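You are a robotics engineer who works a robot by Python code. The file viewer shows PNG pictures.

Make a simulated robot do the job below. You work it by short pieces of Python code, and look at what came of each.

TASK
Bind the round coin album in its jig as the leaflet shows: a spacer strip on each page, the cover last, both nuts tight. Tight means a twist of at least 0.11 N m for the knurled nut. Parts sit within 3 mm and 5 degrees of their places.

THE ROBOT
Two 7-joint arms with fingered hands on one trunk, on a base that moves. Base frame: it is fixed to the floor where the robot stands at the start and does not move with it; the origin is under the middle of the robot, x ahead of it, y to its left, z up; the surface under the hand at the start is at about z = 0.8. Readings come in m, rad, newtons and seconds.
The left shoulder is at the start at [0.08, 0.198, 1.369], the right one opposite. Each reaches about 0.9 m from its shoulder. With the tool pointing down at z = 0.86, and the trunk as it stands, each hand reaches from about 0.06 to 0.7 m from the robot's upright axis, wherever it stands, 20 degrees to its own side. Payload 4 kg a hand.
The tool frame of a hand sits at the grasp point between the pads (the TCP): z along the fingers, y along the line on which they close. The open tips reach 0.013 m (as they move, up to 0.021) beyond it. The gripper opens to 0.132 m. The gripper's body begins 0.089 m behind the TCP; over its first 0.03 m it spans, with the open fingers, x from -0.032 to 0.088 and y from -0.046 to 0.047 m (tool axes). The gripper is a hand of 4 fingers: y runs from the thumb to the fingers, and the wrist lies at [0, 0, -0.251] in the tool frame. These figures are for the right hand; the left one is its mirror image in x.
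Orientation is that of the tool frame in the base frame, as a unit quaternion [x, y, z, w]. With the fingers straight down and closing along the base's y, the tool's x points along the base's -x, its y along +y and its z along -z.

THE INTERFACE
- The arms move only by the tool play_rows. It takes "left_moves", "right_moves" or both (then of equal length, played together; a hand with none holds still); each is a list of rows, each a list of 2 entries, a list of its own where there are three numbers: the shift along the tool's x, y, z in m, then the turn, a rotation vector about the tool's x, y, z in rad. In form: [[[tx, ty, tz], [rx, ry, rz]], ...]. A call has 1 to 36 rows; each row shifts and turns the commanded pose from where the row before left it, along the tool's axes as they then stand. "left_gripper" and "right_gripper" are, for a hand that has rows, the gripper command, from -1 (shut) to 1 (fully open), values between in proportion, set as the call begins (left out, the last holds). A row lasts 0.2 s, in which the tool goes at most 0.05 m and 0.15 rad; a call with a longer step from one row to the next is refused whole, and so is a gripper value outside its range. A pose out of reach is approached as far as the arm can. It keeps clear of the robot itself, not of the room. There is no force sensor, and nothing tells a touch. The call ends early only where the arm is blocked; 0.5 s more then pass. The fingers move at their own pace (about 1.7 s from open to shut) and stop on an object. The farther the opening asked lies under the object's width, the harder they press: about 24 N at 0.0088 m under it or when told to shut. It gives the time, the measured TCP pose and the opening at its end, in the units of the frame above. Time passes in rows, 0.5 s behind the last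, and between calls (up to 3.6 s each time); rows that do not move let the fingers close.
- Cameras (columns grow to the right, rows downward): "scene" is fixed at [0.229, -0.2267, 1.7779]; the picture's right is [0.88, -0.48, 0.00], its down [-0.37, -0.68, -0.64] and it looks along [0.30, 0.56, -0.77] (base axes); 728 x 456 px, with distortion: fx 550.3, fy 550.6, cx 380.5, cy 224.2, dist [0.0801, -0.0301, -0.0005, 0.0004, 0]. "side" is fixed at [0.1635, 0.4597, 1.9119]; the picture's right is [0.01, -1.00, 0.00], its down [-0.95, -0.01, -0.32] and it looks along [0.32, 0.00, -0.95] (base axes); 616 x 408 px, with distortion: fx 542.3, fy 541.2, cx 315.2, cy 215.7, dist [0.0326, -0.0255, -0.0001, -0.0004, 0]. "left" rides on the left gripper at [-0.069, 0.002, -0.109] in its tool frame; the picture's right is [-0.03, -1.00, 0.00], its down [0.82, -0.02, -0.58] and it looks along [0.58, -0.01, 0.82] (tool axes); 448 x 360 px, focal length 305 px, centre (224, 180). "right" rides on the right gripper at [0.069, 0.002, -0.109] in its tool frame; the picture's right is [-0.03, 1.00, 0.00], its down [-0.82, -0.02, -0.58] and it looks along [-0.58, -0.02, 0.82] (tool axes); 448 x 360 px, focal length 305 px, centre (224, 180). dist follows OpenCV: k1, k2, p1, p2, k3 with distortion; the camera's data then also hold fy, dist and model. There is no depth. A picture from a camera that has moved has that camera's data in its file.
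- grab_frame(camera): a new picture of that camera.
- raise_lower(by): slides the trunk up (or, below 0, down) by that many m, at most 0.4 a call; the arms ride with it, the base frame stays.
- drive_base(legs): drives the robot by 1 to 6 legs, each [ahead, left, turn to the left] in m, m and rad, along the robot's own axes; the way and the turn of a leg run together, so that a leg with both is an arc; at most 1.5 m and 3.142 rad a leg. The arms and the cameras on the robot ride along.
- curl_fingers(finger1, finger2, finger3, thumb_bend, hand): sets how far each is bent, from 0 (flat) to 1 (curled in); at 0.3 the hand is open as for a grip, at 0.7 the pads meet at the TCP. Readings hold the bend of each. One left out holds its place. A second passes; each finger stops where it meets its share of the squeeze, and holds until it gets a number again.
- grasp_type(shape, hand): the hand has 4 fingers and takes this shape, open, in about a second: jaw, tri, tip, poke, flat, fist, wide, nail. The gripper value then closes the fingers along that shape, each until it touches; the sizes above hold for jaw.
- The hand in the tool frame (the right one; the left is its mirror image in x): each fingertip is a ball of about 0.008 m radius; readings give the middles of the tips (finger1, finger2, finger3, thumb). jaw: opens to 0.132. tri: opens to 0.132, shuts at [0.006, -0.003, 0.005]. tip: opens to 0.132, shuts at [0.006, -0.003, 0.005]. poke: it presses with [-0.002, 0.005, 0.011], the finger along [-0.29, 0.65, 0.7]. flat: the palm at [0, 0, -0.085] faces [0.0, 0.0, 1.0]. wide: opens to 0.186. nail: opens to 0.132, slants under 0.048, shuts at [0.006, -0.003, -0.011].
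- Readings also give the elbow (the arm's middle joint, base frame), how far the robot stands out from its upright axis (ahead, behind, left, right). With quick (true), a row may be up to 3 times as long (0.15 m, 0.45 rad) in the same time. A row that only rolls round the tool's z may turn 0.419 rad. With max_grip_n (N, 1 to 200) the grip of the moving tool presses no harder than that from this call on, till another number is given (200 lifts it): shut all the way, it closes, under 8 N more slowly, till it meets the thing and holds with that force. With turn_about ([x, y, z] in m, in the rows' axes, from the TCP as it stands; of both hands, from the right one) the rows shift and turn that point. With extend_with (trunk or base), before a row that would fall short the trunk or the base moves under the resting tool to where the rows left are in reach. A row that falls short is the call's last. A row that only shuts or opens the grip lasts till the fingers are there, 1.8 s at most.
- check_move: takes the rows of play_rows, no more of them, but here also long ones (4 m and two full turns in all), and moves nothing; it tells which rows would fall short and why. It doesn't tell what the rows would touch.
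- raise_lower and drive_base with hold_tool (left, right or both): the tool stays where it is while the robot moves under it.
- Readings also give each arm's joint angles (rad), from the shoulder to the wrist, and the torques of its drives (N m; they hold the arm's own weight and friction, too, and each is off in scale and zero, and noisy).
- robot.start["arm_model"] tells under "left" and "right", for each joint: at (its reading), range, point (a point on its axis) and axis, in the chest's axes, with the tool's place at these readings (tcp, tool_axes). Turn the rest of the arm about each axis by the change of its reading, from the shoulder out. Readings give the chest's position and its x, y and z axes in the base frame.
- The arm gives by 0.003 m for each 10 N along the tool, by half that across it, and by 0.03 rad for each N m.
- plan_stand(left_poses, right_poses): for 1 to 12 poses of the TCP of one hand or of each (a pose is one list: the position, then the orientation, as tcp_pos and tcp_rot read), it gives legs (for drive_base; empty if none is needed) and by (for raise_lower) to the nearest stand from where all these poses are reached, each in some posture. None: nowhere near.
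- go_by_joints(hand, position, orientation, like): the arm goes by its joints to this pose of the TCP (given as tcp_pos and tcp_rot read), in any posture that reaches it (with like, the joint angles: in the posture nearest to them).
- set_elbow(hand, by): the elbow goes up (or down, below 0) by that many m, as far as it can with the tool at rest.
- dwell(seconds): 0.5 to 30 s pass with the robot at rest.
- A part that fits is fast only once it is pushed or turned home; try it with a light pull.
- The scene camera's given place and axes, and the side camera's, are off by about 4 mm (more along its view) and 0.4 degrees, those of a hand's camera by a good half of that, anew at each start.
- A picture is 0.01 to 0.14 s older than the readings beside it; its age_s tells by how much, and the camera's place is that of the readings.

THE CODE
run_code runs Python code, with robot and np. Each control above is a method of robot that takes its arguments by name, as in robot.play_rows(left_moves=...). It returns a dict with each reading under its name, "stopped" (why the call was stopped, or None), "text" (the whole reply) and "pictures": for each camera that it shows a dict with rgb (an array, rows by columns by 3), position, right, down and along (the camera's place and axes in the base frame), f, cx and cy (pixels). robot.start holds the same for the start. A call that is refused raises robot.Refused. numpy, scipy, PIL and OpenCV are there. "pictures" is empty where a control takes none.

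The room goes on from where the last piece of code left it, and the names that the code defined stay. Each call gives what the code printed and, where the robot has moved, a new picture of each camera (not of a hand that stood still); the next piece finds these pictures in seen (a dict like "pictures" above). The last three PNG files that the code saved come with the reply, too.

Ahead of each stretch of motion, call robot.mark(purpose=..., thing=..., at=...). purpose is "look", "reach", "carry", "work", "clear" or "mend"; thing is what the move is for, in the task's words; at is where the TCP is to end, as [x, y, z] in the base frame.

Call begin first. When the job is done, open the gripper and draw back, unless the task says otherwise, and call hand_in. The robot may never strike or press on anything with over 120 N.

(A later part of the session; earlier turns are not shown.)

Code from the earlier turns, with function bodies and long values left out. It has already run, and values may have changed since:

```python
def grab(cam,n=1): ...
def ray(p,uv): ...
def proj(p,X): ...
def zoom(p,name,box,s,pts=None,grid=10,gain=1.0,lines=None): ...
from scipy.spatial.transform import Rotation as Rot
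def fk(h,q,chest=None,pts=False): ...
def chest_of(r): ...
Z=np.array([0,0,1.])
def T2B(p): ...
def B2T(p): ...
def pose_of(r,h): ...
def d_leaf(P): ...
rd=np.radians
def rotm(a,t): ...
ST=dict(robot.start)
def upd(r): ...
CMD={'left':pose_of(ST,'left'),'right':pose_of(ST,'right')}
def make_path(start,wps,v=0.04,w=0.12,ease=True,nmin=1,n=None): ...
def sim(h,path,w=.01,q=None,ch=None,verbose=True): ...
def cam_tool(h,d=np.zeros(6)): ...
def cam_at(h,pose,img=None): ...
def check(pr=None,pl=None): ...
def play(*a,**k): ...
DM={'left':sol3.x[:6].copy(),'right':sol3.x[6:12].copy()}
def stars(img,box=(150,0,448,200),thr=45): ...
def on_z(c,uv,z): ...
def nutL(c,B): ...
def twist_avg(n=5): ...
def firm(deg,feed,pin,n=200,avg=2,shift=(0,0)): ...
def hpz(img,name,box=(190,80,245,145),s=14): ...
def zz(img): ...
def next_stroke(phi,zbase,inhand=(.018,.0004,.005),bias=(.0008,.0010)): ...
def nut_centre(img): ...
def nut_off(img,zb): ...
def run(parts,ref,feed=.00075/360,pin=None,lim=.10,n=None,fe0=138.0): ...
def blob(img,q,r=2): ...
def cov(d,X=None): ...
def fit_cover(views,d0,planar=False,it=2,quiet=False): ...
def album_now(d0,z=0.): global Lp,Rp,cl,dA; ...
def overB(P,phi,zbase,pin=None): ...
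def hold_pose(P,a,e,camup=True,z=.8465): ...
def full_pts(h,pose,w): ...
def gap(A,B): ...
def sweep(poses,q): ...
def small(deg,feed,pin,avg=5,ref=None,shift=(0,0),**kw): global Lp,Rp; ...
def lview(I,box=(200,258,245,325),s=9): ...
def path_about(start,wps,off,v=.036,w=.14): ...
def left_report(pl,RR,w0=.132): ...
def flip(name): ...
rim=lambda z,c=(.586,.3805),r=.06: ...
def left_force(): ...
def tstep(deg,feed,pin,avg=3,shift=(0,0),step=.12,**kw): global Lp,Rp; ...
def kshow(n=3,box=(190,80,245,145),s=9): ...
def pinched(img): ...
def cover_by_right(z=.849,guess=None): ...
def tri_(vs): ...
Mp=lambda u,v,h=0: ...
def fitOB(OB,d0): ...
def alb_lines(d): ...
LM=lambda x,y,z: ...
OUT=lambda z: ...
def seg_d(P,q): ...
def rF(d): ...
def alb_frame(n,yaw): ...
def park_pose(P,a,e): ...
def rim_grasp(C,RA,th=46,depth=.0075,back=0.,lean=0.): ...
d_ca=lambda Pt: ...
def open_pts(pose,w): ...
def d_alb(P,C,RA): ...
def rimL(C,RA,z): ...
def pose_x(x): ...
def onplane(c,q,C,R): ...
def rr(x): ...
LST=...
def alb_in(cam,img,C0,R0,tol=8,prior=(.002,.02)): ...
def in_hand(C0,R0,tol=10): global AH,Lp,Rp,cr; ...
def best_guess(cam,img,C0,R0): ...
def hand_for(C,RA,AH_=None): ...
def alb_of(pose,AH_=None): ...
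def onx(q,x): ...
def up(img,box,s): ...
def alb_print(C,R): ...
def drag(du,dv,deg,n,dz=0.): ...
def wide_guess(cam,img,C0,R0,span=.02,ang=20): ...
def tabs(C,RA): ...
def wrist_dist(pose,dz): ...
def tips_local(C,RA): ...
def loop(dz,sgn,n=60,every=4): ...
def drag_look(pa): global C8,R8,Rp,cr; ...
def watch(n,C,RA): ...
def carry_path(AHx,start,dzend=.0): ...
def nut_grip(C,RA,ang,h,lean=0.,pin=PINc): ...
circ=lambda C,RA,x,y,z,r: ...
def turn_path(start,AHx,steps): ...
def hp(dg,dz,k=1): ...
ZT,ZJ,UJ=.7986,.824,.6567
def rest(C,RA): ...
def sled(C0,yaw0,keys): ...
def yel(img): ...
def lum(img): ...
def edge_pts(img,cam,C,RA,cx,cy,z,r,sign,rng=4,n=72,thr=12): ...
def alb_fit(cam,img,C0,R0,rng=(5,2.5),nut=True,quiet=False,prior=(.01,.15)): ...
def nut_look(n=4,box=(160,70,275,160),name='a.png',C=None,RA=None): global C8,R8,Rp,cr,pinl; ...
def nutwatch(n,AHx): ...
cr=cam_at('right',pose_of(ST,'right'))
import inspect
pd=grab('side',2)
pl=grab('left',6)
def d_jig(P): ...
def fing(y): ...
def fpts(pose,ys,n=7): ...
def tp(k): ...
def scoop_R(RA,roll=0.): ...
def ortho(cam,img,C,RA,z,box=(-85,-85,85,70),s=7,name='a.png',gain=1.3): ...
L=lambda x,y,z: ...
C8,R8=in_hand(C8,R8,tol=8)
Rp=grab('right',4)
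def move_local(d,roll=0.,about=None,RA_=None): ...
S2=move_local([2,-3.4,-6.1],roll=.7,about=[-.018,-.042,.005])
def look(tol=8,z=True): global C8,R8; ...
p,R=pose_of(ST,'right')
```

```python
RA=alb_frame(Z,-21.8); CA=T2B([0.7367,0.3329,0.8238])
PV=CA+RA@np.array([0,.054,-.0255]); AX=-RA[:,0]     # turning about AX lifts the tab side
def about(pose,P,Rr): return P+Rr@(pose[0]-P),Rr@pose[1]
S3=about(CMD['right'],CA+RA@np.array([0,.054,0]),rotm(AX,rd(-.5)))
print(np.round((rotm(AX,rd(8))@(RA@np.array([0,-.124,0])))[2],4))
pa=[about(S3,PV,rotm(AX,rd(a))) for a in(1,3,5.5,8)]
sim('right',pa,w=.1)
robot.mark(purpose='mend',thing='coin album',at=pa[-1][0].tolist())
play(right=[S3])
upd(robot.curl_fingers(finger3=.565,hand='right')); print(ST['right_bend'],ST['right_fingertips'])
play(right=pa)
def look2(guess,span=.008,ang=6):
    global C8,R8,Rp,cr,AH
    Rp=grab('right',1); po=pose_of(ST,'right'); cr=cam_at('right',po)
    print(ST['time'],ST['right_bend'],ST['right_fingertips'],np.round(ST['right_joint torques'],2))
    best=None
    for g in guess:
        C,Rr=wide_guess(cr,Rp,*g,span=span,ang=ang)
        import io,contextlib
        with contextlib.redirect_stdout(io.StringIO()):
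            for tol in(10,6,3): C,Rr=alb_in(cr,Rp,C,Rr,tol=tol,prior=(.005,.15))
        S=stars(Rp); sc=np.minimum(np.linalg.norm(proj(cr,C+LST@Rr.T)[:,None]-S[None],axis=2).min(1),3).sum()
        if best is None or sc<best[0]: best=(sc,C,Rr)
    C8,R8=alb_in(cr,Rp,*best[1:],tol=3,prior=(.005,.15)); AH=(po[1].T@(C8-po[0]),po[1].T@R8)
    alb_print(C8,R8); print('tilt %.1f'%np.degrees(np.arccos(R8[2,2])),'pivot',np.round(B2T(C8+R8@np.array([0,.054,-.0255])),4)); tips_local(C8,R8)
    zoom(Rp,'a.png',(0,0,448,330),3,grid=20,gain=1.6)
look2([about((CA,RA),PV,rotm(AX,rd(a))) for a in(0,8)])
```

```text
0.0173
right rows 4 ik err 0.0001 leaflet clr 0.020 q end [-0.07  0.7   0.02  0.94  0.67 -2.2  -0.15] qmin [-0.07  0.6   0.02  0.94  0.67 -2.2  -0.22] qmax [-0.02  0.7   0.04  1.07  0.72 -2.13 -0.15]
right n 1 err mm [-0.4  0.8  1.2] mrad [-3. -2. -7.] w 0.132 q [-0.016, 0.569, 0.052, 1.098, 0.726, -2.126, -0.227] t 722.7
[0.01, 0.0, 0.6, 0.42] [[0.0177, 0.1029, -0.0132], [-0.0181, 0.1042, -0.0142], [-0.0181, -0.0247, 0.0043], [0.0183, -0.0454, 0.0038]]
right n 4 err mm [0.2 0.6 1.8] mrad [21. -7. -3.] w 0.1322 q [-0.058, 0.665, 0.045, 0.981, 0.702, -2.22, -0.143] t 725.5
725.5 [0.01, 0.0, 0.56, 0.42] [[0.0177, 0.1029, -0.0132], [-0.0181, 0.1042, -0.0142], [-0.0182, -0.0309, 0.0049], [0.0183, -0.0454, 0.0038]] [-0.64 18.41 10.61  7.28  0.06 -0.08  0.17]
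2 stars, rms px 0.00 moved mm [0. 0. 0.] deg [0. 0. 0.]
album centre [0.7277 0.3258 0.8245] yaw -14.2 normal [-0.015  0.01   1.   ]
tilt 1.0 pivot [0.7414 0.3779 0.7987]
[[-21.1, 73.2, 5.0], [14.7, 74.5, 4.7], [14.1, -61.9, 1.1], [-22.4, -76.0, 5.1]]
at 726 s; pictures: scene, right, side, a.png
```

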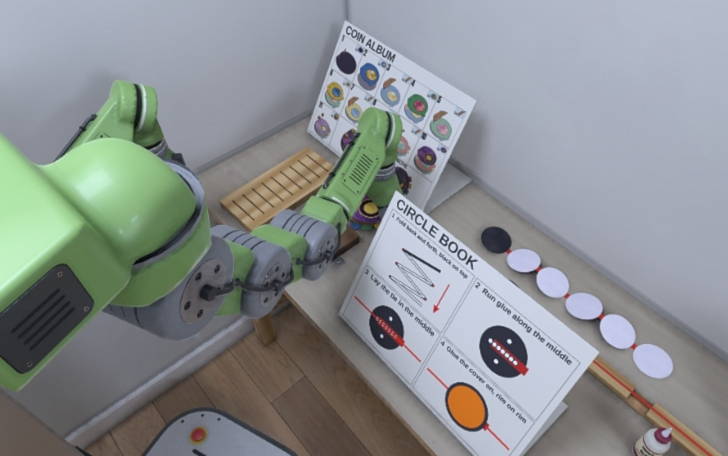

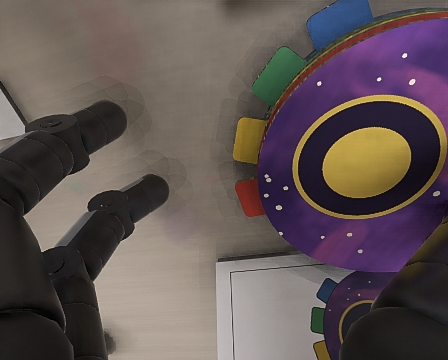

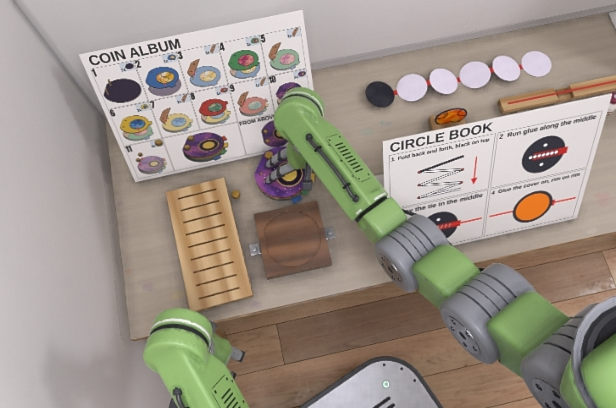

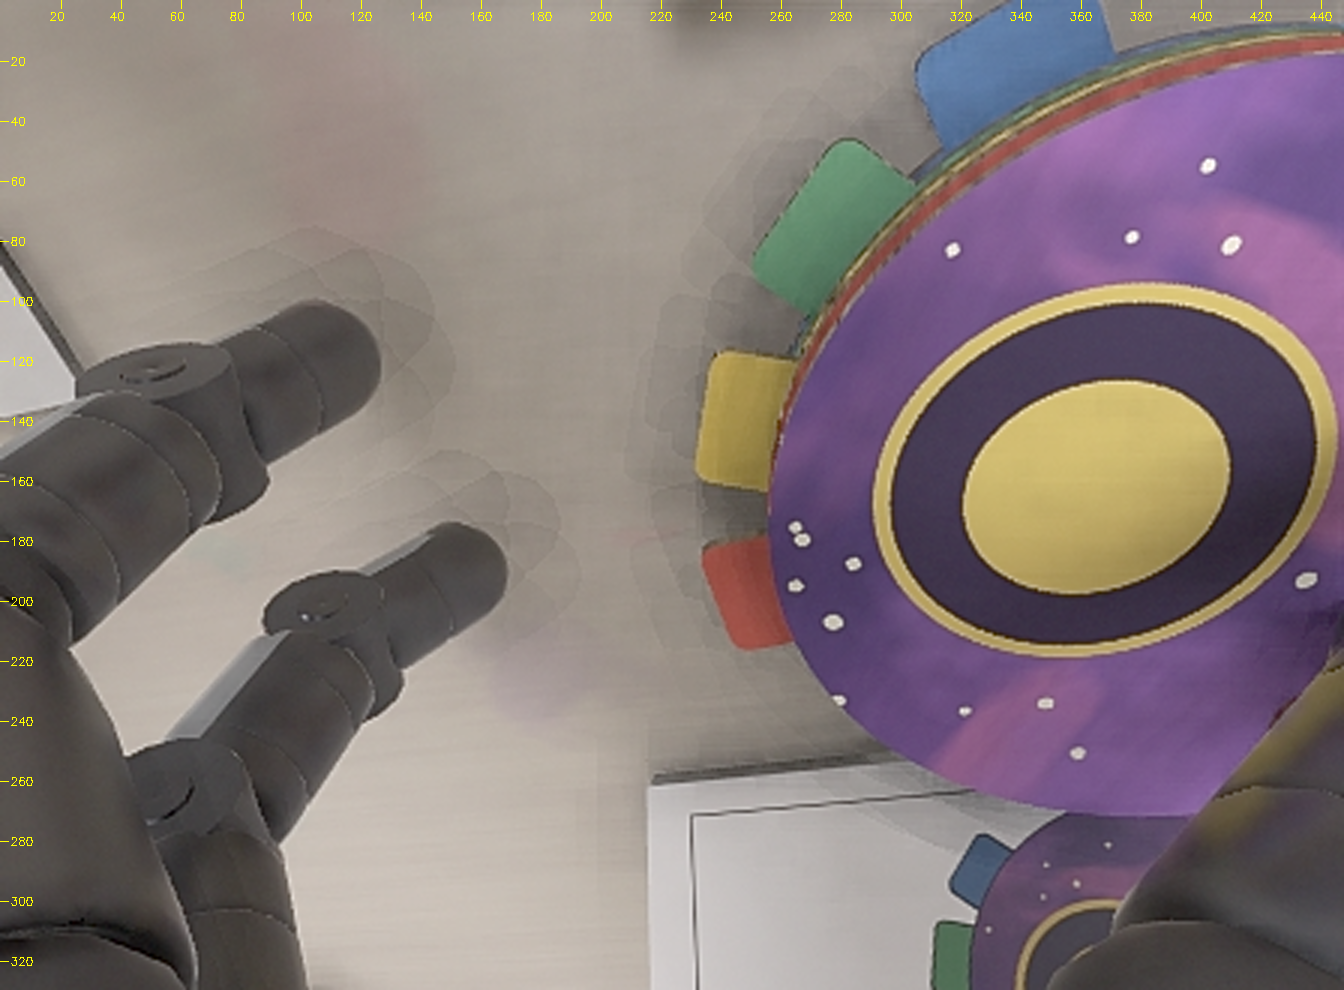

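```python
p,R=CMD['right']
H2=(p+Z*.03+RA[:,1]*.02,S3[1])
robot.mark(purpose='mend',thing='coin album',at=H2[0].tolist())
play(right=make_path((p,R),[(p+Z*.014,R),H2],v=.014))
look2([(T2B([.74,.365,.8238]),alb_frame(Z,-30))],span=.03,ang=20)
```

```text
right n 4 err mm [-1.5 -0.1  0.5] mrad [-5. -2. -5.] w 0.1316 q [-0.047, 0.606, 0.119, 1.077, 0.808, -2.264, -0.112] t 727.0
727.0 [0.02, 0.01, 0.56, 0.42] [[0.0177, 0.1022, -0.0129], [-0.0177, 0.1028, -0.0131], [-0.0182, -0.0309, 0.0049], [0.0183, -0.0454, 0.0038]] [-0.35 22.54 12.82  9.63 -0.11 -0.03  0.06]
18 stars, rms px 0.11 moved mm [ 0.  0. -0.] deg [ 0. -0. -0.]
album centre [0.7403 0.372  0.8243] yaw -35.5 normal [ 0.01  -0.002  1.   ]
tilt 0.6 pivot [0.7714 0.416  0.7986]
[[-35.3, 32.0, 43.9], [-2.5, 45.2, 44.6], [46.1, -79.5, 27.7], [17.1, -106.1, 28.4]]
at 727 s; pictures: scene, right, side, a.png
```

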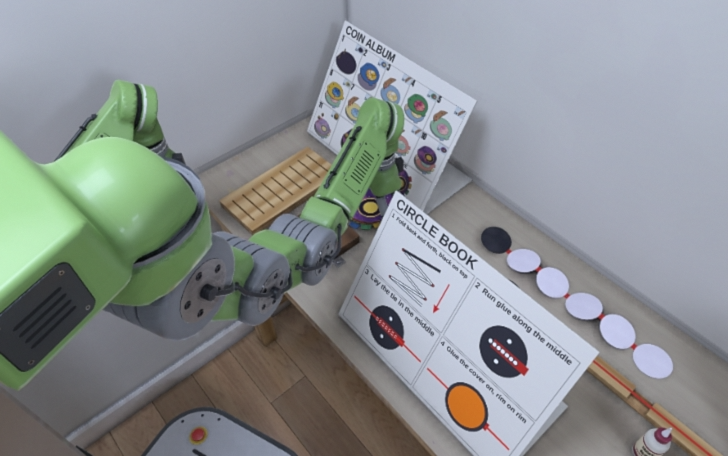

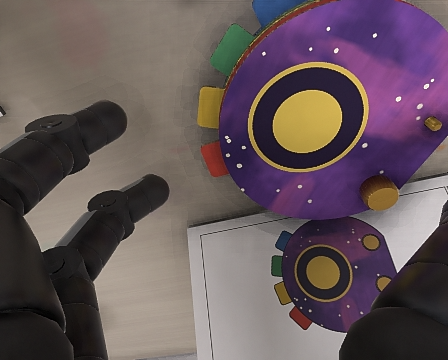

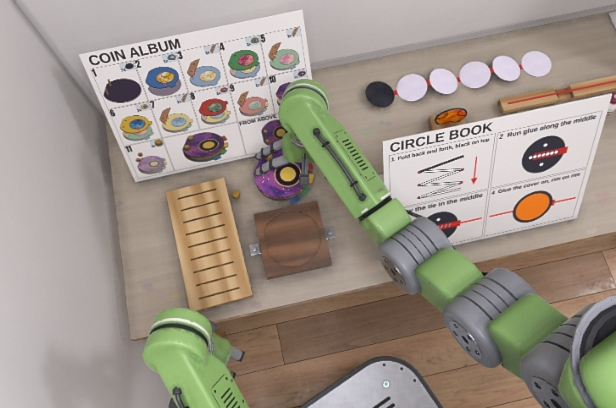

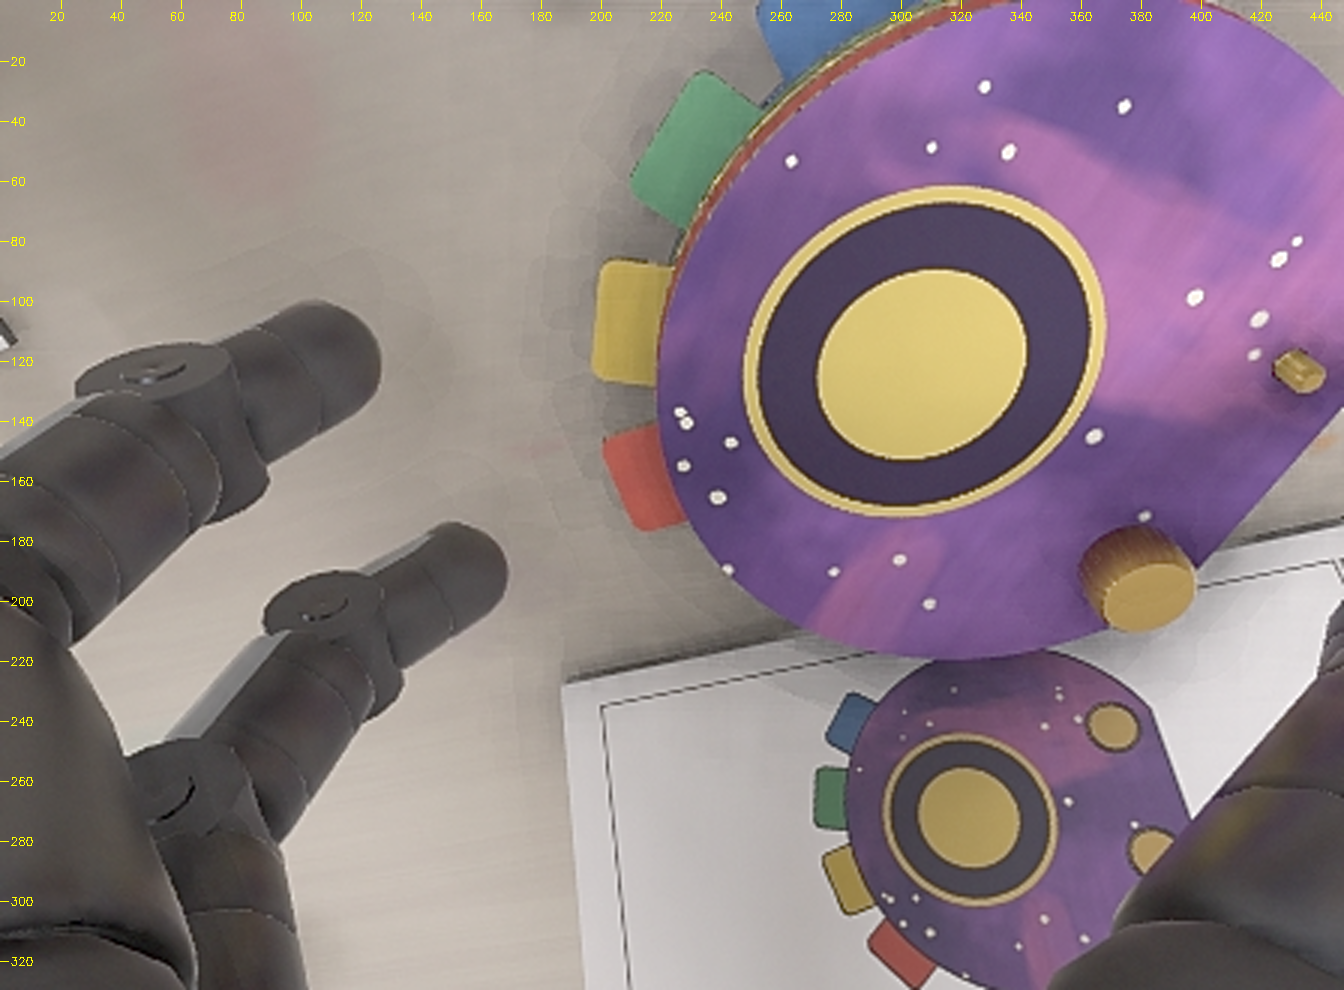

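```python
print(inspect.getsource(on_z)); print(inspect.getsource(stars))
Rp=grab('right',6); cr=cam_at('right',pose_of(ST,'right'))
for px in[(187.5,227.5),(280,214),(448,174)]:
    print(np.round(B2T(on_z(cr,px,ZT)),4))
pl=grab('left',4); zoom(pl,'b.png',(150,260,330,360),6,grid=20,gain=1.5)
pd=grab('side',4); zoom(pd,'c.png',(200,120,360,290),6,grid=20)
```

```text
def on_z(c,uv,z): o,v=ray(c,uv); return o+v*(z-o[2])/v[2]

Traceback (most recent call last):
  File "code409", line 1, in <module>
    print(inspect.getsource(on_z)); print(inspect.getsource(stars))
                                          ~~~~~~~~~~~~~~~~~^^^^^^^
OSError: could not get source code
at 727 s; pictures: none, as the robot has not moved
```

```python
Rp=grab('right',6); cr=cam_at('right',pose_of(ST,'right'))
for px in[(187.5,227.5),(280,214),(448,174)]:
    print(np.round(B2T(on_z(cr,px,ZT)),4))
pl=grab('left',4); zoom(pl,'b.png',(150,260,330,360),6,grid=20,gain=1.5)
pd=grab('side',4); zoom(pd,'c.png',(200,120,360,290),6,grid=20)
```

```text
[0.806  0.2648 0.7986]
[0.811  0.3346 0.7986]
[0.8054 0.447  0.7986]
at 727 s; pictures: b.png, c.png
```

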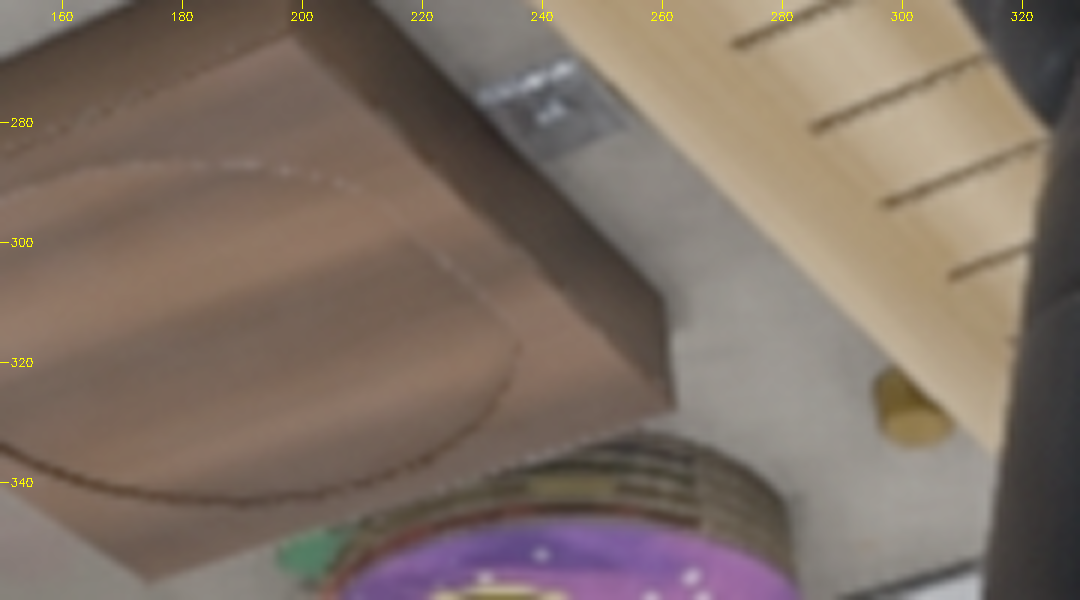

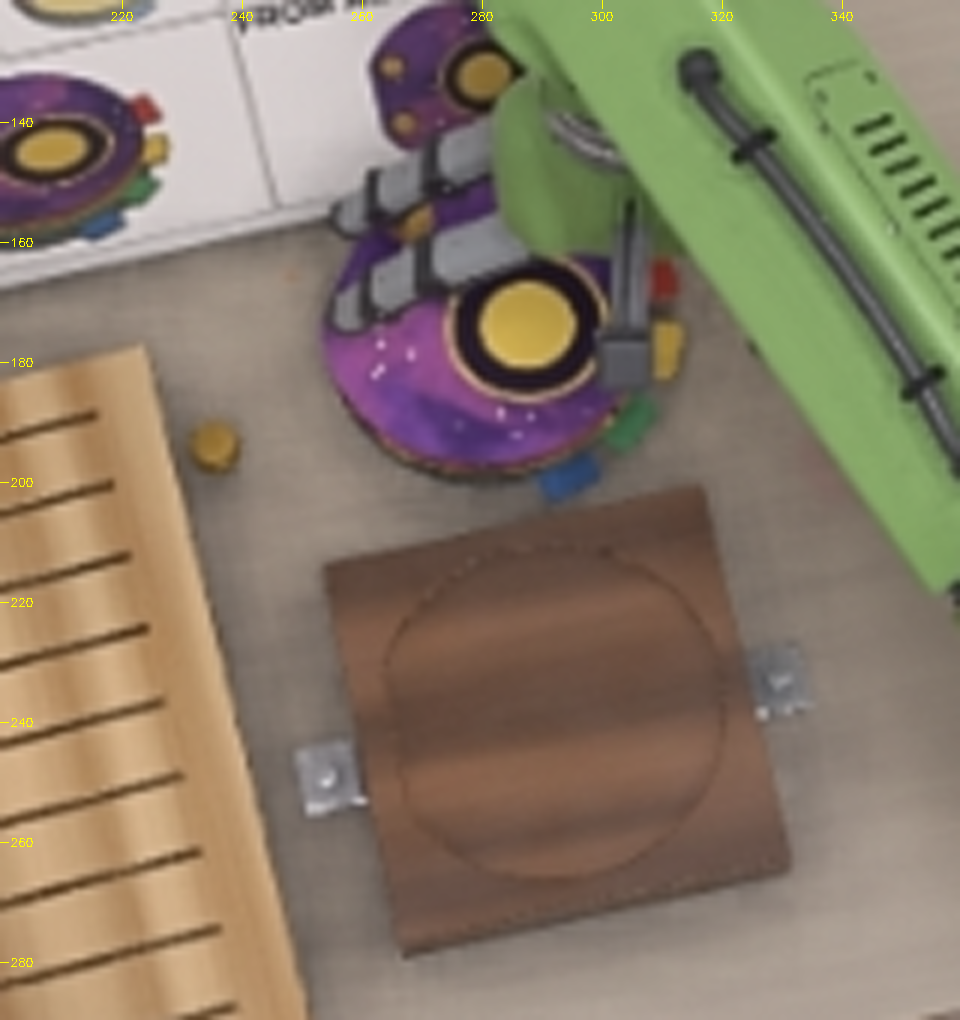

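```python
F0=np.array([.803,.265,.801]); 
C8,R8=alb_in(cr,Rp,C8,R8,tol=3); alb_print(C8,R8)
yaw=-35.5; CA=C8.copy(); CA[2]=.8238; RA=alb_frame(Z,yaw); RH=alb_frame(Z,yaw+7)
def scoop_pose(CA,RH,along,zb,zh,yh=45.,lat=7.2):
    "finger2's ball at (lat,along,zb), hook ball at height zh; mm, in the axes RH about the cover's centre"
    b=np.array([-18,102.6,-13.]); h=np.array([-18,-yh,5.2]); d=b-h
    from scipy.optimize import brentq
    ro=brentq(lambda a:(scoop_R(RH,a)@d)[2]-(zb-zh),-20,20); R=scoop_R(RH,ro)
    return CA+RH@np.array([lat,along,zb])*1e-3-R@b*1e-3,R
Sd=scoop_pose(CA,RH,70,-5,-16.7); print('roll',np.degrees(np.arcsin(-Sd[1][2,1])))
Su=(Sd[0]+Z*.036,Sd[1]); Sm=(Sd[0]+Z*.006,Sd[1])
for po in(Su,Sd):
    a,r=fpts(po,[102,102,50.5,45.4]); print('jig %.0f leaflet %.0f other %.0f'%((d_jig(a)-r).min()*1e3,(d_ca(B2T(a))-r).min()*1e3,(d_leaf(a)-r).min()*1e3),np.round((a[[0,21,42,63]]-CA)@RA*1e3,1).tolist())
pa=make_path(CMD['right'],[Su,Sm],v=.014); sim('right',pa,w=.1); check(pa)
```

```text
18 stars, rms px 0.11 moved mm [-0.  0. -0.] deg [-0.  0. -0.]
album centre [0.7403 0.372  0.8243] yaw -35.5 normal [ 0.01  -0.002  1.   ]
roll 2.517180816284399
jig 20 leaflet 40 other 144 [[-37.0, 65.4, 31.0], [-1.3, 69.8, 31.0], [17.4, -82.2, 19.7], [-19.0, -81.6, 19.5]]
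jig 10 leaflet 23 other 157 [[-37.0, 65.4, -5.0], [-1.3, 69.8, -5.0], [17.4, -82.2, -16.3], [-19.0, -81.6, -16.5]]
right rows 6 ik err 0.0000 leaflet clr 0.046 q end [-0.12  0.73  0.01  0.88  0.65 -2.04  0.07] qmin [-0.12  0.64  0.01  0.88  0.65 -2.23 -0.07] qmax [-0.07  0.73  0.1   1.03  0.79 -2.04  0.13]
every row is in reach
at 727 s; pictures: scene, side
```

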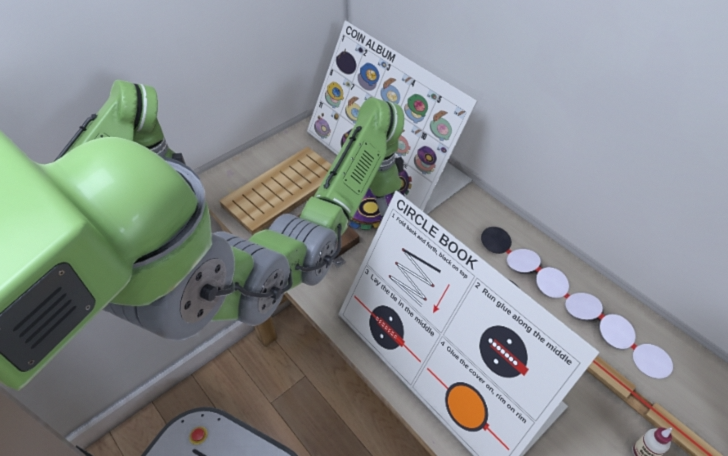

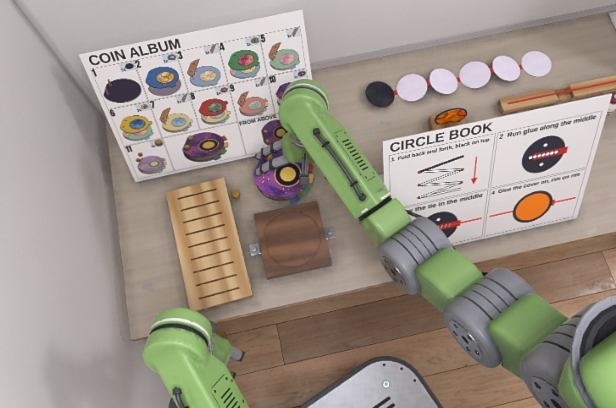

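```python
robot.mark(purpose='mend',thing='coin album',at=Sm[0].tolist())
upd(robot.curl_fingers(finger3=.435,hand='right')); print(ST['right_bend'],ST['right_fingertips'])
play(right=pa,max_grip_n=14)
look(tol=8)
p,R=pose_of(ST,'right'); print('tips table',np.round(B2T(np.array(ST['right_fingertips'])@R.T+p),4))
```

```text
[0.02, 0.01, 0.43, 0.37] [[0.0177, 0.1022, -0.0129], [-0.0177, 0.1028, -0.0131], [-0.0181, -0.0532, 0.0047], [0.0177, -0.0412, 0.0022]]
right n 6 err mm [-0.4  0.3  0.2] mrad [-2.  1. -2.] w 0.1247 q [-0.117, 0.698, 0.035, 0.904, 0.665, -2.056, 0.079] t 730.0
730.0 [0.02, 0.01, 0.43, 0.4] [[0.0177, 0.1022, -0.0129], [-0.0177, 0.1028, -0.0131], [-0.0181, -0.0532, 0.0047], [0.0183, -0.0365, -0.001]] [ 0.57 22.23 12.83 10.23  0.04 -0.23  0.02]
18 stars, rms px 0.13 moved mm [0.9 0.4 0.2] deg [ 0. -0.  0.]
tips: radius, angle, depth [[74.9, 120.1, 0.1], [69.8, 92.0, 0.6], [87.4, -78.9, -10.3], [76.3, -106.2, -5.7]]
centre in tool [-11.8  33.4  -9.5] normal [-0.009 -0.044 -0.999] x [-0.993 -0.12   0.015]
18 stars, rms px 0.13 moved mm [ 0. -0. -0.] deg [ 0. -0.  0.]
album centre [0.7412 0.3724 0.8244] yaw -35.5 normal [ 0.009 -0.003  1.   ]
tilt 0.6
[[-37.5, 64.9, 0.1], [-2.5, 69.7, 0.6], [16.9, -85.7, -10.3], [-21.3, -73.3, -5.7]]
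tips table [[0.7483 0.447  0.8247]
 [0.7797 0.4306 0.8248]
 [0.7051 0.2928 0.8143]
 [0.6812 0.3251 0.8192]]
at 730 s; pictures: scene, right, side, a.png
```

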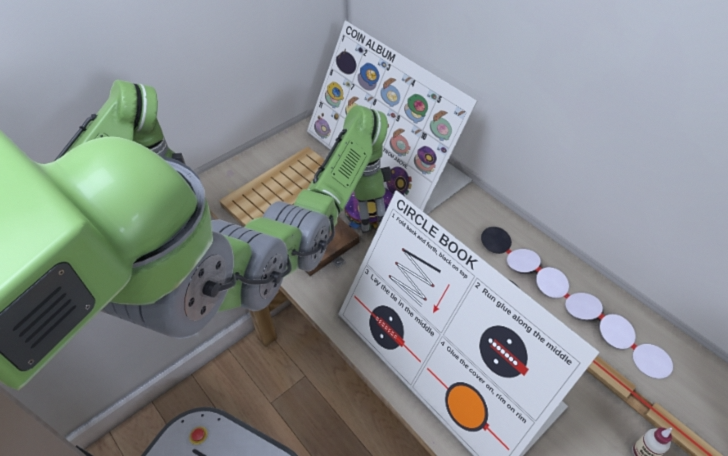

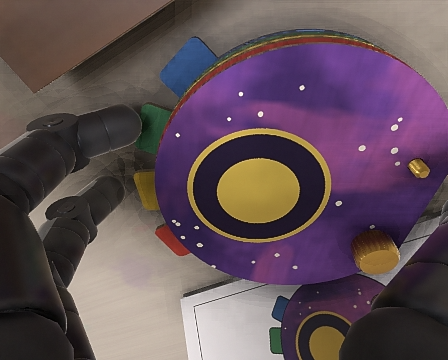

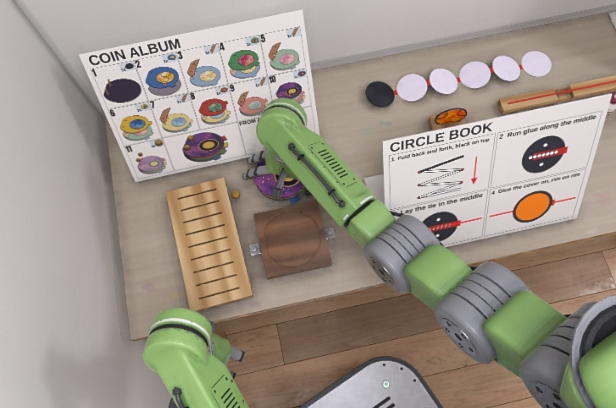

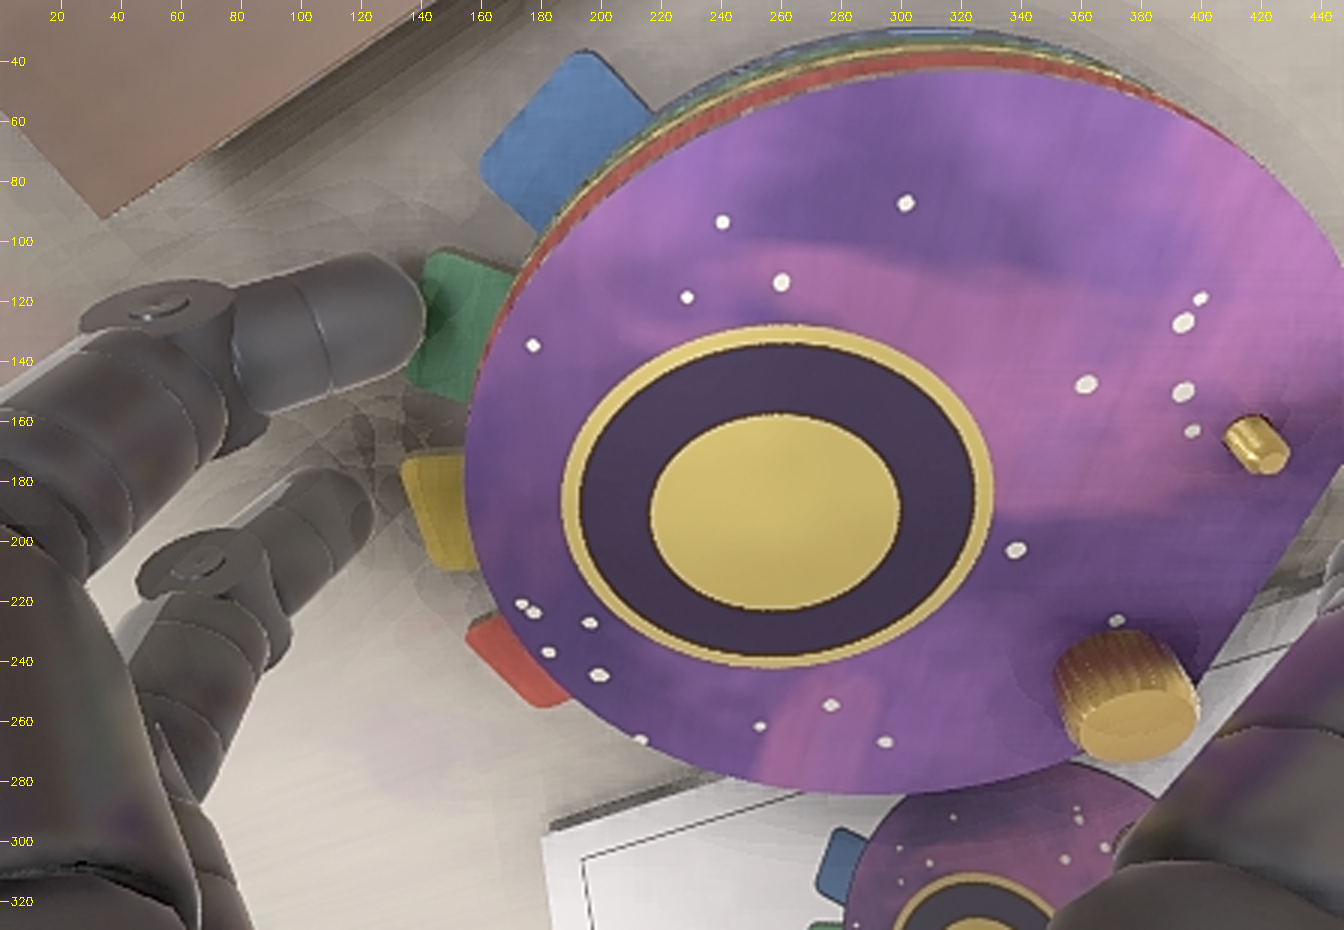

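```python
upd(robot.dwell(seconds=1.5)); print(ST['time'],ST['right_bend'],ST['right_fingertips'])
Rp=grab('right',6); cr=cam_at('right',pose_of(ST,'right'))
ct=cam_tool('right',DM['right'])
def on_x(px,x):
    o,v=ray(ct,px); return (o+v*(x-o[0])/v[0])*1e3
zoom(Rp,'a.png',(0,80,170,280),6,grid=10,gain=2.0,pts=proj(ct,np.array(ST['right_fingertips'])))
print('thumb hub',on_x((53,122),.027),'finger3 hub',on_x((65,208),-.009))
```

```text
731.5 [0.02, 0.01, 0.43, 0.41] [[0.0177, 0.1022, -0.0129], [-0.0177, 0.1028, -0.0131], [-0.0181, -0.0532, 0.0047], [0.0183, -0.0365, -0.001]]
thumb hub [ 27.     -53.3363 -16.3541] finger3 hub [ -9.     -60.343  -17.8056]
at 731 s; pictures: scene, side, a.png
```

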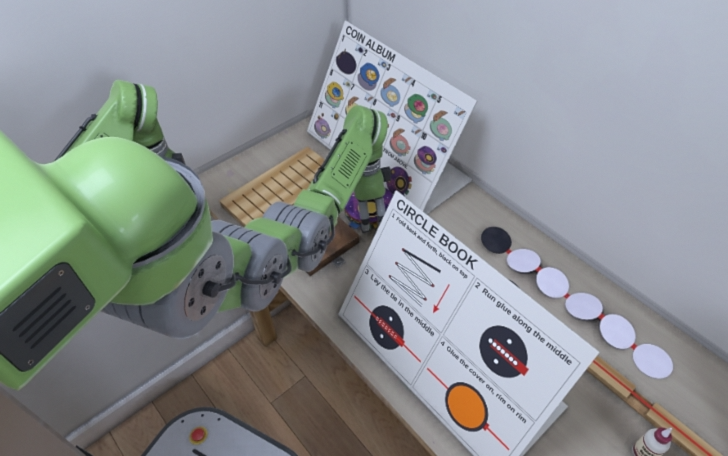

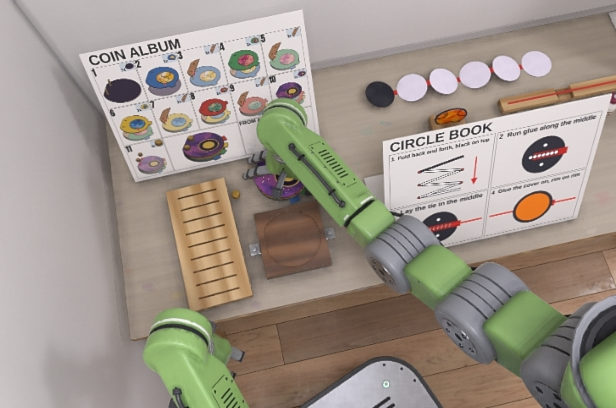

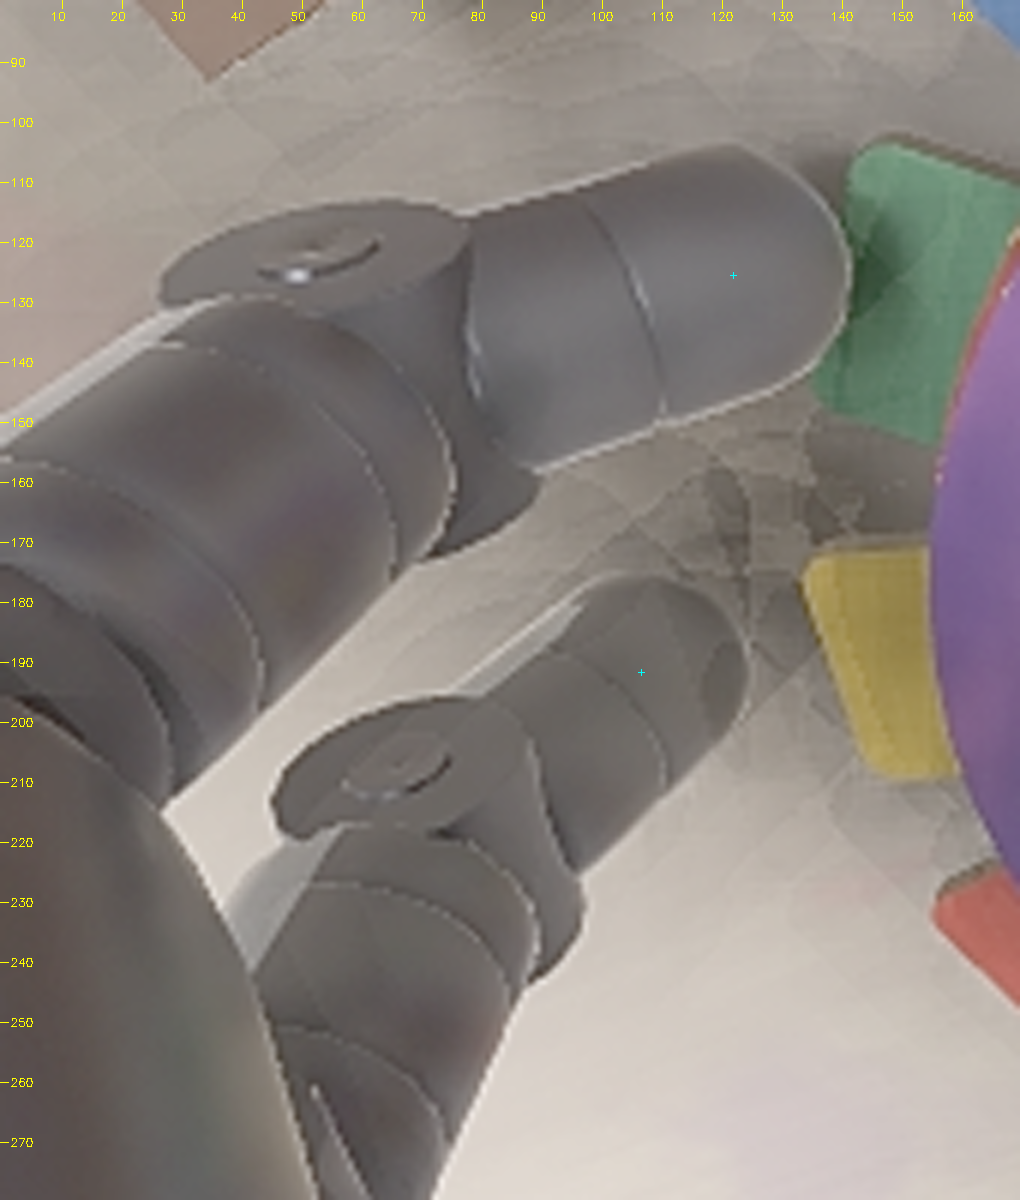

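```python
from scipy.optimize import brentq
TP_=np.array(ST['right_fingertips'])*1e3; Th,F1=TP_[3],TP_[0]
CA=T2B([0.7410,0.3723,0.8242]); RA=alb_frame(Z,-35.5); RH=alb_frame(Z,-35.5+7)
def hook_pose(al,zh,zb,pitch=13.,lat=7.2,CA_=None,RH_=None):
    CA_=CA if CA_ is None else CA_; RH_=RH if RH_ is None else RH_
    d=F1-Th; ro=brentq(lambda a:((scoop_R(RH_,a)@d)@RH_[:,2])-(zb-zh),-25,25); R=scoop_R(RH_,ro); ax=R@d/np.linalg.norm(d)
    R=rotm(ax,rd(-pitch))@R
    return CA_+RH_@np.array([lat,al,zh])*1e-3-R@Th*1e-3,R
def loc(po,C=None,Rr=None): return np.round(((TP_*1e-3@po[1].T+po[0]-(CA if C is None else C))@(RH if Rr is None else Rr))*1e3,1).tolist()
KEY=[(-81,-16.4,9.5),(-78.5,-16.4,6.5),(-75,-16.4,1.3),(-72,-16.4,-2.6),(-69.5,-16.4,-5.6)]
HK=[hook_pose(*k) for k in KEY]
for po in HK: print(loc(po),np.round(B2T(po[1][:,2]),2))
def my_pts(po):
    a,r=fpts(po,[102,102,53,45]); n=7; a=a.copy()
    J=np.array([[18.3,-36.5,-1],[18.3,-54,-15],[18.3,-55,-46],[18.3,-33,-88]])
    a[63:]=np.array([J[i]+(J[i+1]-J[i])*t for i in range(3) for t in np.linspace(0,1,n)])*1e-3@po[1].T+po[0]
    return a,r
for po in HK:
    a,r=my_pts(po); print('jig %.0f leaflet %.0f other %.0f table %.1f'%((d_jig(a)-r).min()*1e3,(d_ca(B2T(a))-r).min()*1e3,(d_leaf(a)-r).min()*1e3,(a[:,2]-r).min()*1e3-798.7))
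PV=CA+RA@np.array([0,.054,-.0255]); AX=-RA[:,0]
A0=about((CA,RA),PV,rotm(AX,rd(4)))
def carry(po,roll,turn,r=.061,adv=0.):
    po=about(po,PV,rotm(AX,rd(roll))); po=about(po,PV,rotm(Z,rd(-turn))); h0=rd(234.5); h1=rd(234.5-turn)
    return po[0]+T2B([r*(np.sin(h0)-np.sin(h1))+adv*np.cos(h1),r*(np.cos(h1)-np.cos(h0))+adv*np.sin(h1),0]),po[1]
PL=[(4,0),(9,0),(14,0),(19,0)]+[(19,t) for t in np.linspace(6.8,54.5,8)]
for k in PL[3:]:
    po=carry(HK[-1],*k); C,Rr=carry(A0,*k); a,r=my_pts(po); t_,j_,P=rest(C,Rr)
    print(np.round(k,1),'pivot',np.round(B2T(C+Rr@np.array([0,.054,-.0255])),3),'underside over jig %.1f'%(-j_*1e3),'fingers jig %.0f leaflet %.0f table %.0f'%((d_jig(a)-r).min()*1e3,(d_ca(B2T(a))-r).min()*1e3,(a[:,2]-r).min()*1e3-798.7))
up=(HK[0][0]+Z*.022,HK[0][1])
pa=make_path(CMD['right'],[(CMD['right'][0]+Z*.014,CMD['right'][1]),up,HK[0]],v=.014)
full=pa+HK[1:]+[carry(HK[-1],*k) for k in PL]; sim('right',full,w=.1); check(full)
```

```text
[[7.8, 55.8, 9.5], [42.3, 54.9, 17.6], [43.6, -98.6, -15.6], [7.2, -81.0, -16.4]] [ 0.24 -0.02 -0.97]
[[7.8, 58.8, 6.5], [42.3, 58.1, 14.6], [43.6, -96.1, -15.2], [7.2, -78.5, -16.4]] [ 0.23 -0.04 -0.97]
[[7.8, 63.1, 1.3], [42.3, 62.7, 9.4], [43.6, -92.5, -14.5], [7.2, -75.0, -16.4]] [ 0.21 -0.07 -0.97]
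[[7.8, 66.5, -2.6], [42.3, 66.3, 5.5], [43.6, -89.4, -14.1], [7.2, -72.0, -16.4]] [ 0.2  -0.1  -0.97]
[[7.8, 69.3, -5.6], [42.3, 69.3, 2.5], [43.6, -86.9, -13.7], [7.2, -69.5, -16.4]] [ 0.19 -0.12 -0.97]
jig 37 leaflet 12 other 153 table 1.1
jig 37 leaflet 9 other 156 table 1.1
jig 37 leaflet 5 other 162 table 1.1
jig 37 leaflet 2 other 167 table 1.1
jig 38 leaflet -1 other 170 table 1.1
[19  0] pivot [0.772 0.416 0.799] underside over jig 1000.0 fingers jig 59 leaflet -9 table 6
[19.   6.8] pivot [0.768 0.411 0.799] underside over jig 1000.0 fingers jig 44 leaflet -5 table 6
[19.  13.6] pivot [0.763 0.406 0.799] underside over jig 1000.0 fingers jig 31 leaflet 0 table 6
[19.  20.4] pivot [0.757 0.401 0.799] underside over jig 16.9 fingers jig 20 leaflet 6 table 6
[19.  27.2] pivot [0.751 0.397 0.799] underside over jig 8.7 fingers jig 15 leaflet 13 table 6
[19.  34.1] pivot [0.744 0.395 0.799] underside over jig 5.7 fingers jig 15 leaflet 21 table 6
[19.  40.9] pivot [0.737 0.392 0.799] underside over jig 4.4 fingers jig 15 leaflet 29 table 6
[19.  47.7] pivot [0.73  0.391 0.799] underside over jig 3.2 fingers jig 15 leaflet 39 table 6
[19.  54.5] pivot [0.723 0.391 0.799] underside over jig 2.8 fingers jig 15 leaflet 48 table 6
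right rows 23 ik err 0.0208 leaflet clr 0.048 q end [-0.21  1.39 -0.32  0.05  0.54 -1.82  0.99] qmin [-0.21  0.49 -0.32  0.05  0.22 -2.1  -0.03] qmax [-0.09  1.39  0.1   1.2   0.68 -1.72  0.99]
right hand would fall short: row 15 (row 15: the arm is stretched; short by 0.006 m and 0.07 rad; another posture of the arm reaches the last pose; with extend_with the robot looks for a place from which the rows are in reach)
at 731 s; pictures: scene, side
```

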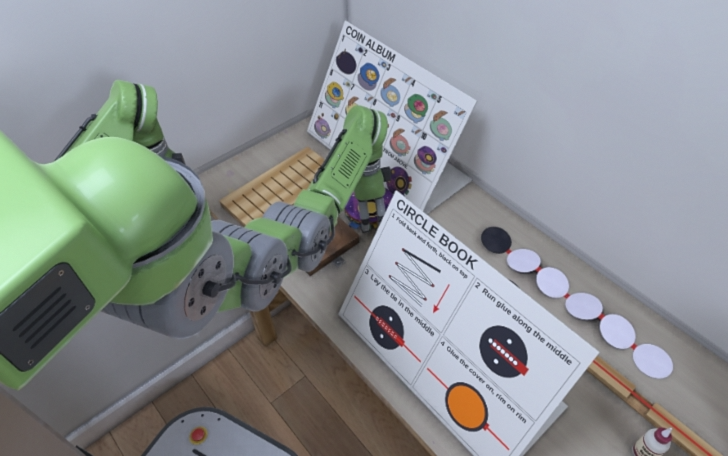

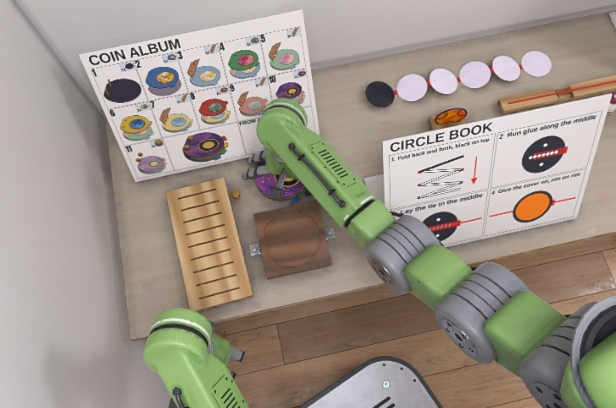

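```python
RH=alb_frame(Z,-35.5+39)     # its y axis runs from the red tab's middle through the centre
KEY=[(-81,-15.8,12.5),(-77,-16,9),(-73,-16.2,5.2),(-69.5,-16.2,1.2)]
HK=[hook_pose(*k,pitch=13,lat=0) for k in KEY]
for po in HK:
    a,r=my_pts(po); print(loc(po),'jig %.0f leaflet %.0f other %.0f table %.1f'%((d_jig(a)-r).min()*1e3,(d_ca(B2T(a))-r).min()*1e3,(d_leaf(a)-r).min()*1e3,(a[:,2]-r).min()*1e3-798.7))
PV=CA+RH@np.array([0,.06,-.0255]); AX=-RH[:,0]; HD0=273.5; print(B2T(PV))
A0=about((CA,RA),PV,rotm(AX,rd(1.5)))
def carry(po,roll,turn,du=0,dv=0):
    po=about(po,PV,rotm(AX,rd(roll))); po=about(po,PV,rotm(Z,rd(-turn))); return po[0]+T2B([du,dv,0]),po[1]
PL=[(8,0,0,-.006),(16,0,0,-.016),(23,0,0,-.026),(28,4,0,-.036)]+[(28,t,0,-.044) for t in np.linspace(12,93.5,11)]+[(28,93.5,-.015,-.044),(28,93.5,-.03,-.044),(34,93.5,-.043,-.044),(38,93.5,-.049,-.044)]
SH=lambda ch:fk('right',np.array(ST['right_joint angles']),ch,True)[2][1]
ch0=chest_of(ST); print('shoulder',B2T(SH(ch0)))
for k in PL:
    po=carry(HK[-1],*k); C,Rr=carry(A0,*k); a,r=my_pts(po); t_,j_,P=rest(C,Rr); w=po[0]-po[1][:,2]*.251
    print(np.round(k,3),'under %.1f'%(-j_*1e3),'fingers jig %.0f leaflet %.0f table %.0f'%((d_jig(a)-r).min()*1e3,(d_ca(B2T(a))-r).min()*1e3,(a[:,2]-r).min()*1e3-798.7),'wrist',np.round(B2T(w),3),'dist %.3f'%np.linalg.norm(w-SH(ch0)))
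```

```text
[[0.6, 55.3, 12.5], [35.1, 54.3, 20.6], [36.4, -98.6, -15.3], [0.0, -81.0, -15.8]] jig 74 leaflet 13 other 168 table 1.7
[[0.6, 59.9, 9.0], [35.1, 59.1, 17.1], [36.4, -94.6, -15.1], [0.0, -77.0, -16.0]] jig 72 leaflet 13 other 171 table 1.5
[[0.6, 64.6, 5.2], [35.1, 63.9, 13.3], [36.4, -90.5, -14.8], [-0.0, -73.0, -16.2]] jig 71 leaflet 14 other 174 table 1.3
[[0.6, 68.6, 1.2], [35.1, 68.2, 9.3], [36.4, -87.0, -14.3], [-0.0, -69.5, -16.2]] jig 70 leaflet 14 other 177 table 1.3
[0.7373 0.4322 0.7987]
shoulder [0.2202 0.1098 1.3135]
[ 8.     0.     0.    -0.006] under 1000.0 fingers jig 70 leaflet 24 table 17 wrist [0.704 0.359 1.069] dist 0.596
[16.     0.     0.    -0.016] under 1000.0 fingers jig 70 leaflet 34 table 15 wrist [0.702 0.387 1.075] dist 0.604
[23.     0.     0.    -0.026] under 1000.0 fingers jig 69 leaflet 34 table 13 wrist [0.7   0.411 1.077] dist 0.613
[28.     4.     0.    -0.036] under 1000.0 fingers jig 70 leaflet 32 table 12 wrist [0.7   0.427 1.075] dist 0.623
[28.    12.     0.    -0.044] under 1000.0 fingers jig 71 leaflet 30 table 12 wrist [0.705 0.424 1.075] dist 0.625
[28.    20.15   0.    -0.044] under 8.4 fingers jig 63 leaflet 28 table 12 wrist [0.71  0.428 1.075] dist 0.631
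[28.    28.3    0.    -0.044] under 8.4 fingers jig 51 leaflet 26 table 12 wrist [0.716 0.432 1.075] dist 0.638
[28.    36.45   0.    -0.044] under 7.0 fingers jig 42 leaflet 26 table 12 wrist [0.723 0.434 1.075] dist 0.644
[28.    44.6    0.    -0.044] under 5.5 fingers jig 37 leaflet 26 table 12 wrist [0.729 0.436 1.075] dist 0.650
[28.    52.75   0.    -0.044] under 6.3 fingers jig 36 leaflet 27 table 12 wrist [0.736 0.437 1.075] dist 0.656
[28.    60.9    0.    -0.044] under 7.8 fingers jig 36 leaflet 29 table 12 wrist [0.743 0.436 1.075] dist 0.661
[28.    69.05   0.    -0.044] under 10.1 fingers jig 36 leaflet 32 table 12 wrist [0.75  0.435 1.075] dist 0.666
[28.    77.2    0.    -0.044] under 13.1 fingers jig 36 leaflet 35 table 12 wrist [0.756 0.433 1.075] dist 0.670
[28.    85.35   0.    -0.044] under 16.5 fingers jig 36 leaflet 38 table 12 wrist [0.763 0.43  1.075] dist 0.673
[28.    93.5    0.    -0.044] under 20.3 fingers jig 36 leaflet 42 table 12 wrist [0.768 0.426 1.075] dist 0.676
[28.    93.5   -0.015 -0.044] under 11.8 fingers jig 36 leaflet 55 table 12 wrist [0.753 0.426 1.075] dist 0.664
[28.    93.5   -0.03  -0.044] under 3.4 fingers jig 36 leaflet 68 table 12 wrist [0.738 0.426 1.075] dist 0.652
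[34.    93.5   -0.043 -0.044] under 1.5 fingers jig 47 leaflet 77 table 9 wrist [0.754 0.426 1.07 ] dist 0.666
[38.    93.5   -0.049 -0.044] under 0.8 fingers jig 44 leaflet 80 table 8 wrist [0.767 0.426 1.065] dist 0.678
at 731 s; pictures: none, as the robot has not moved
```

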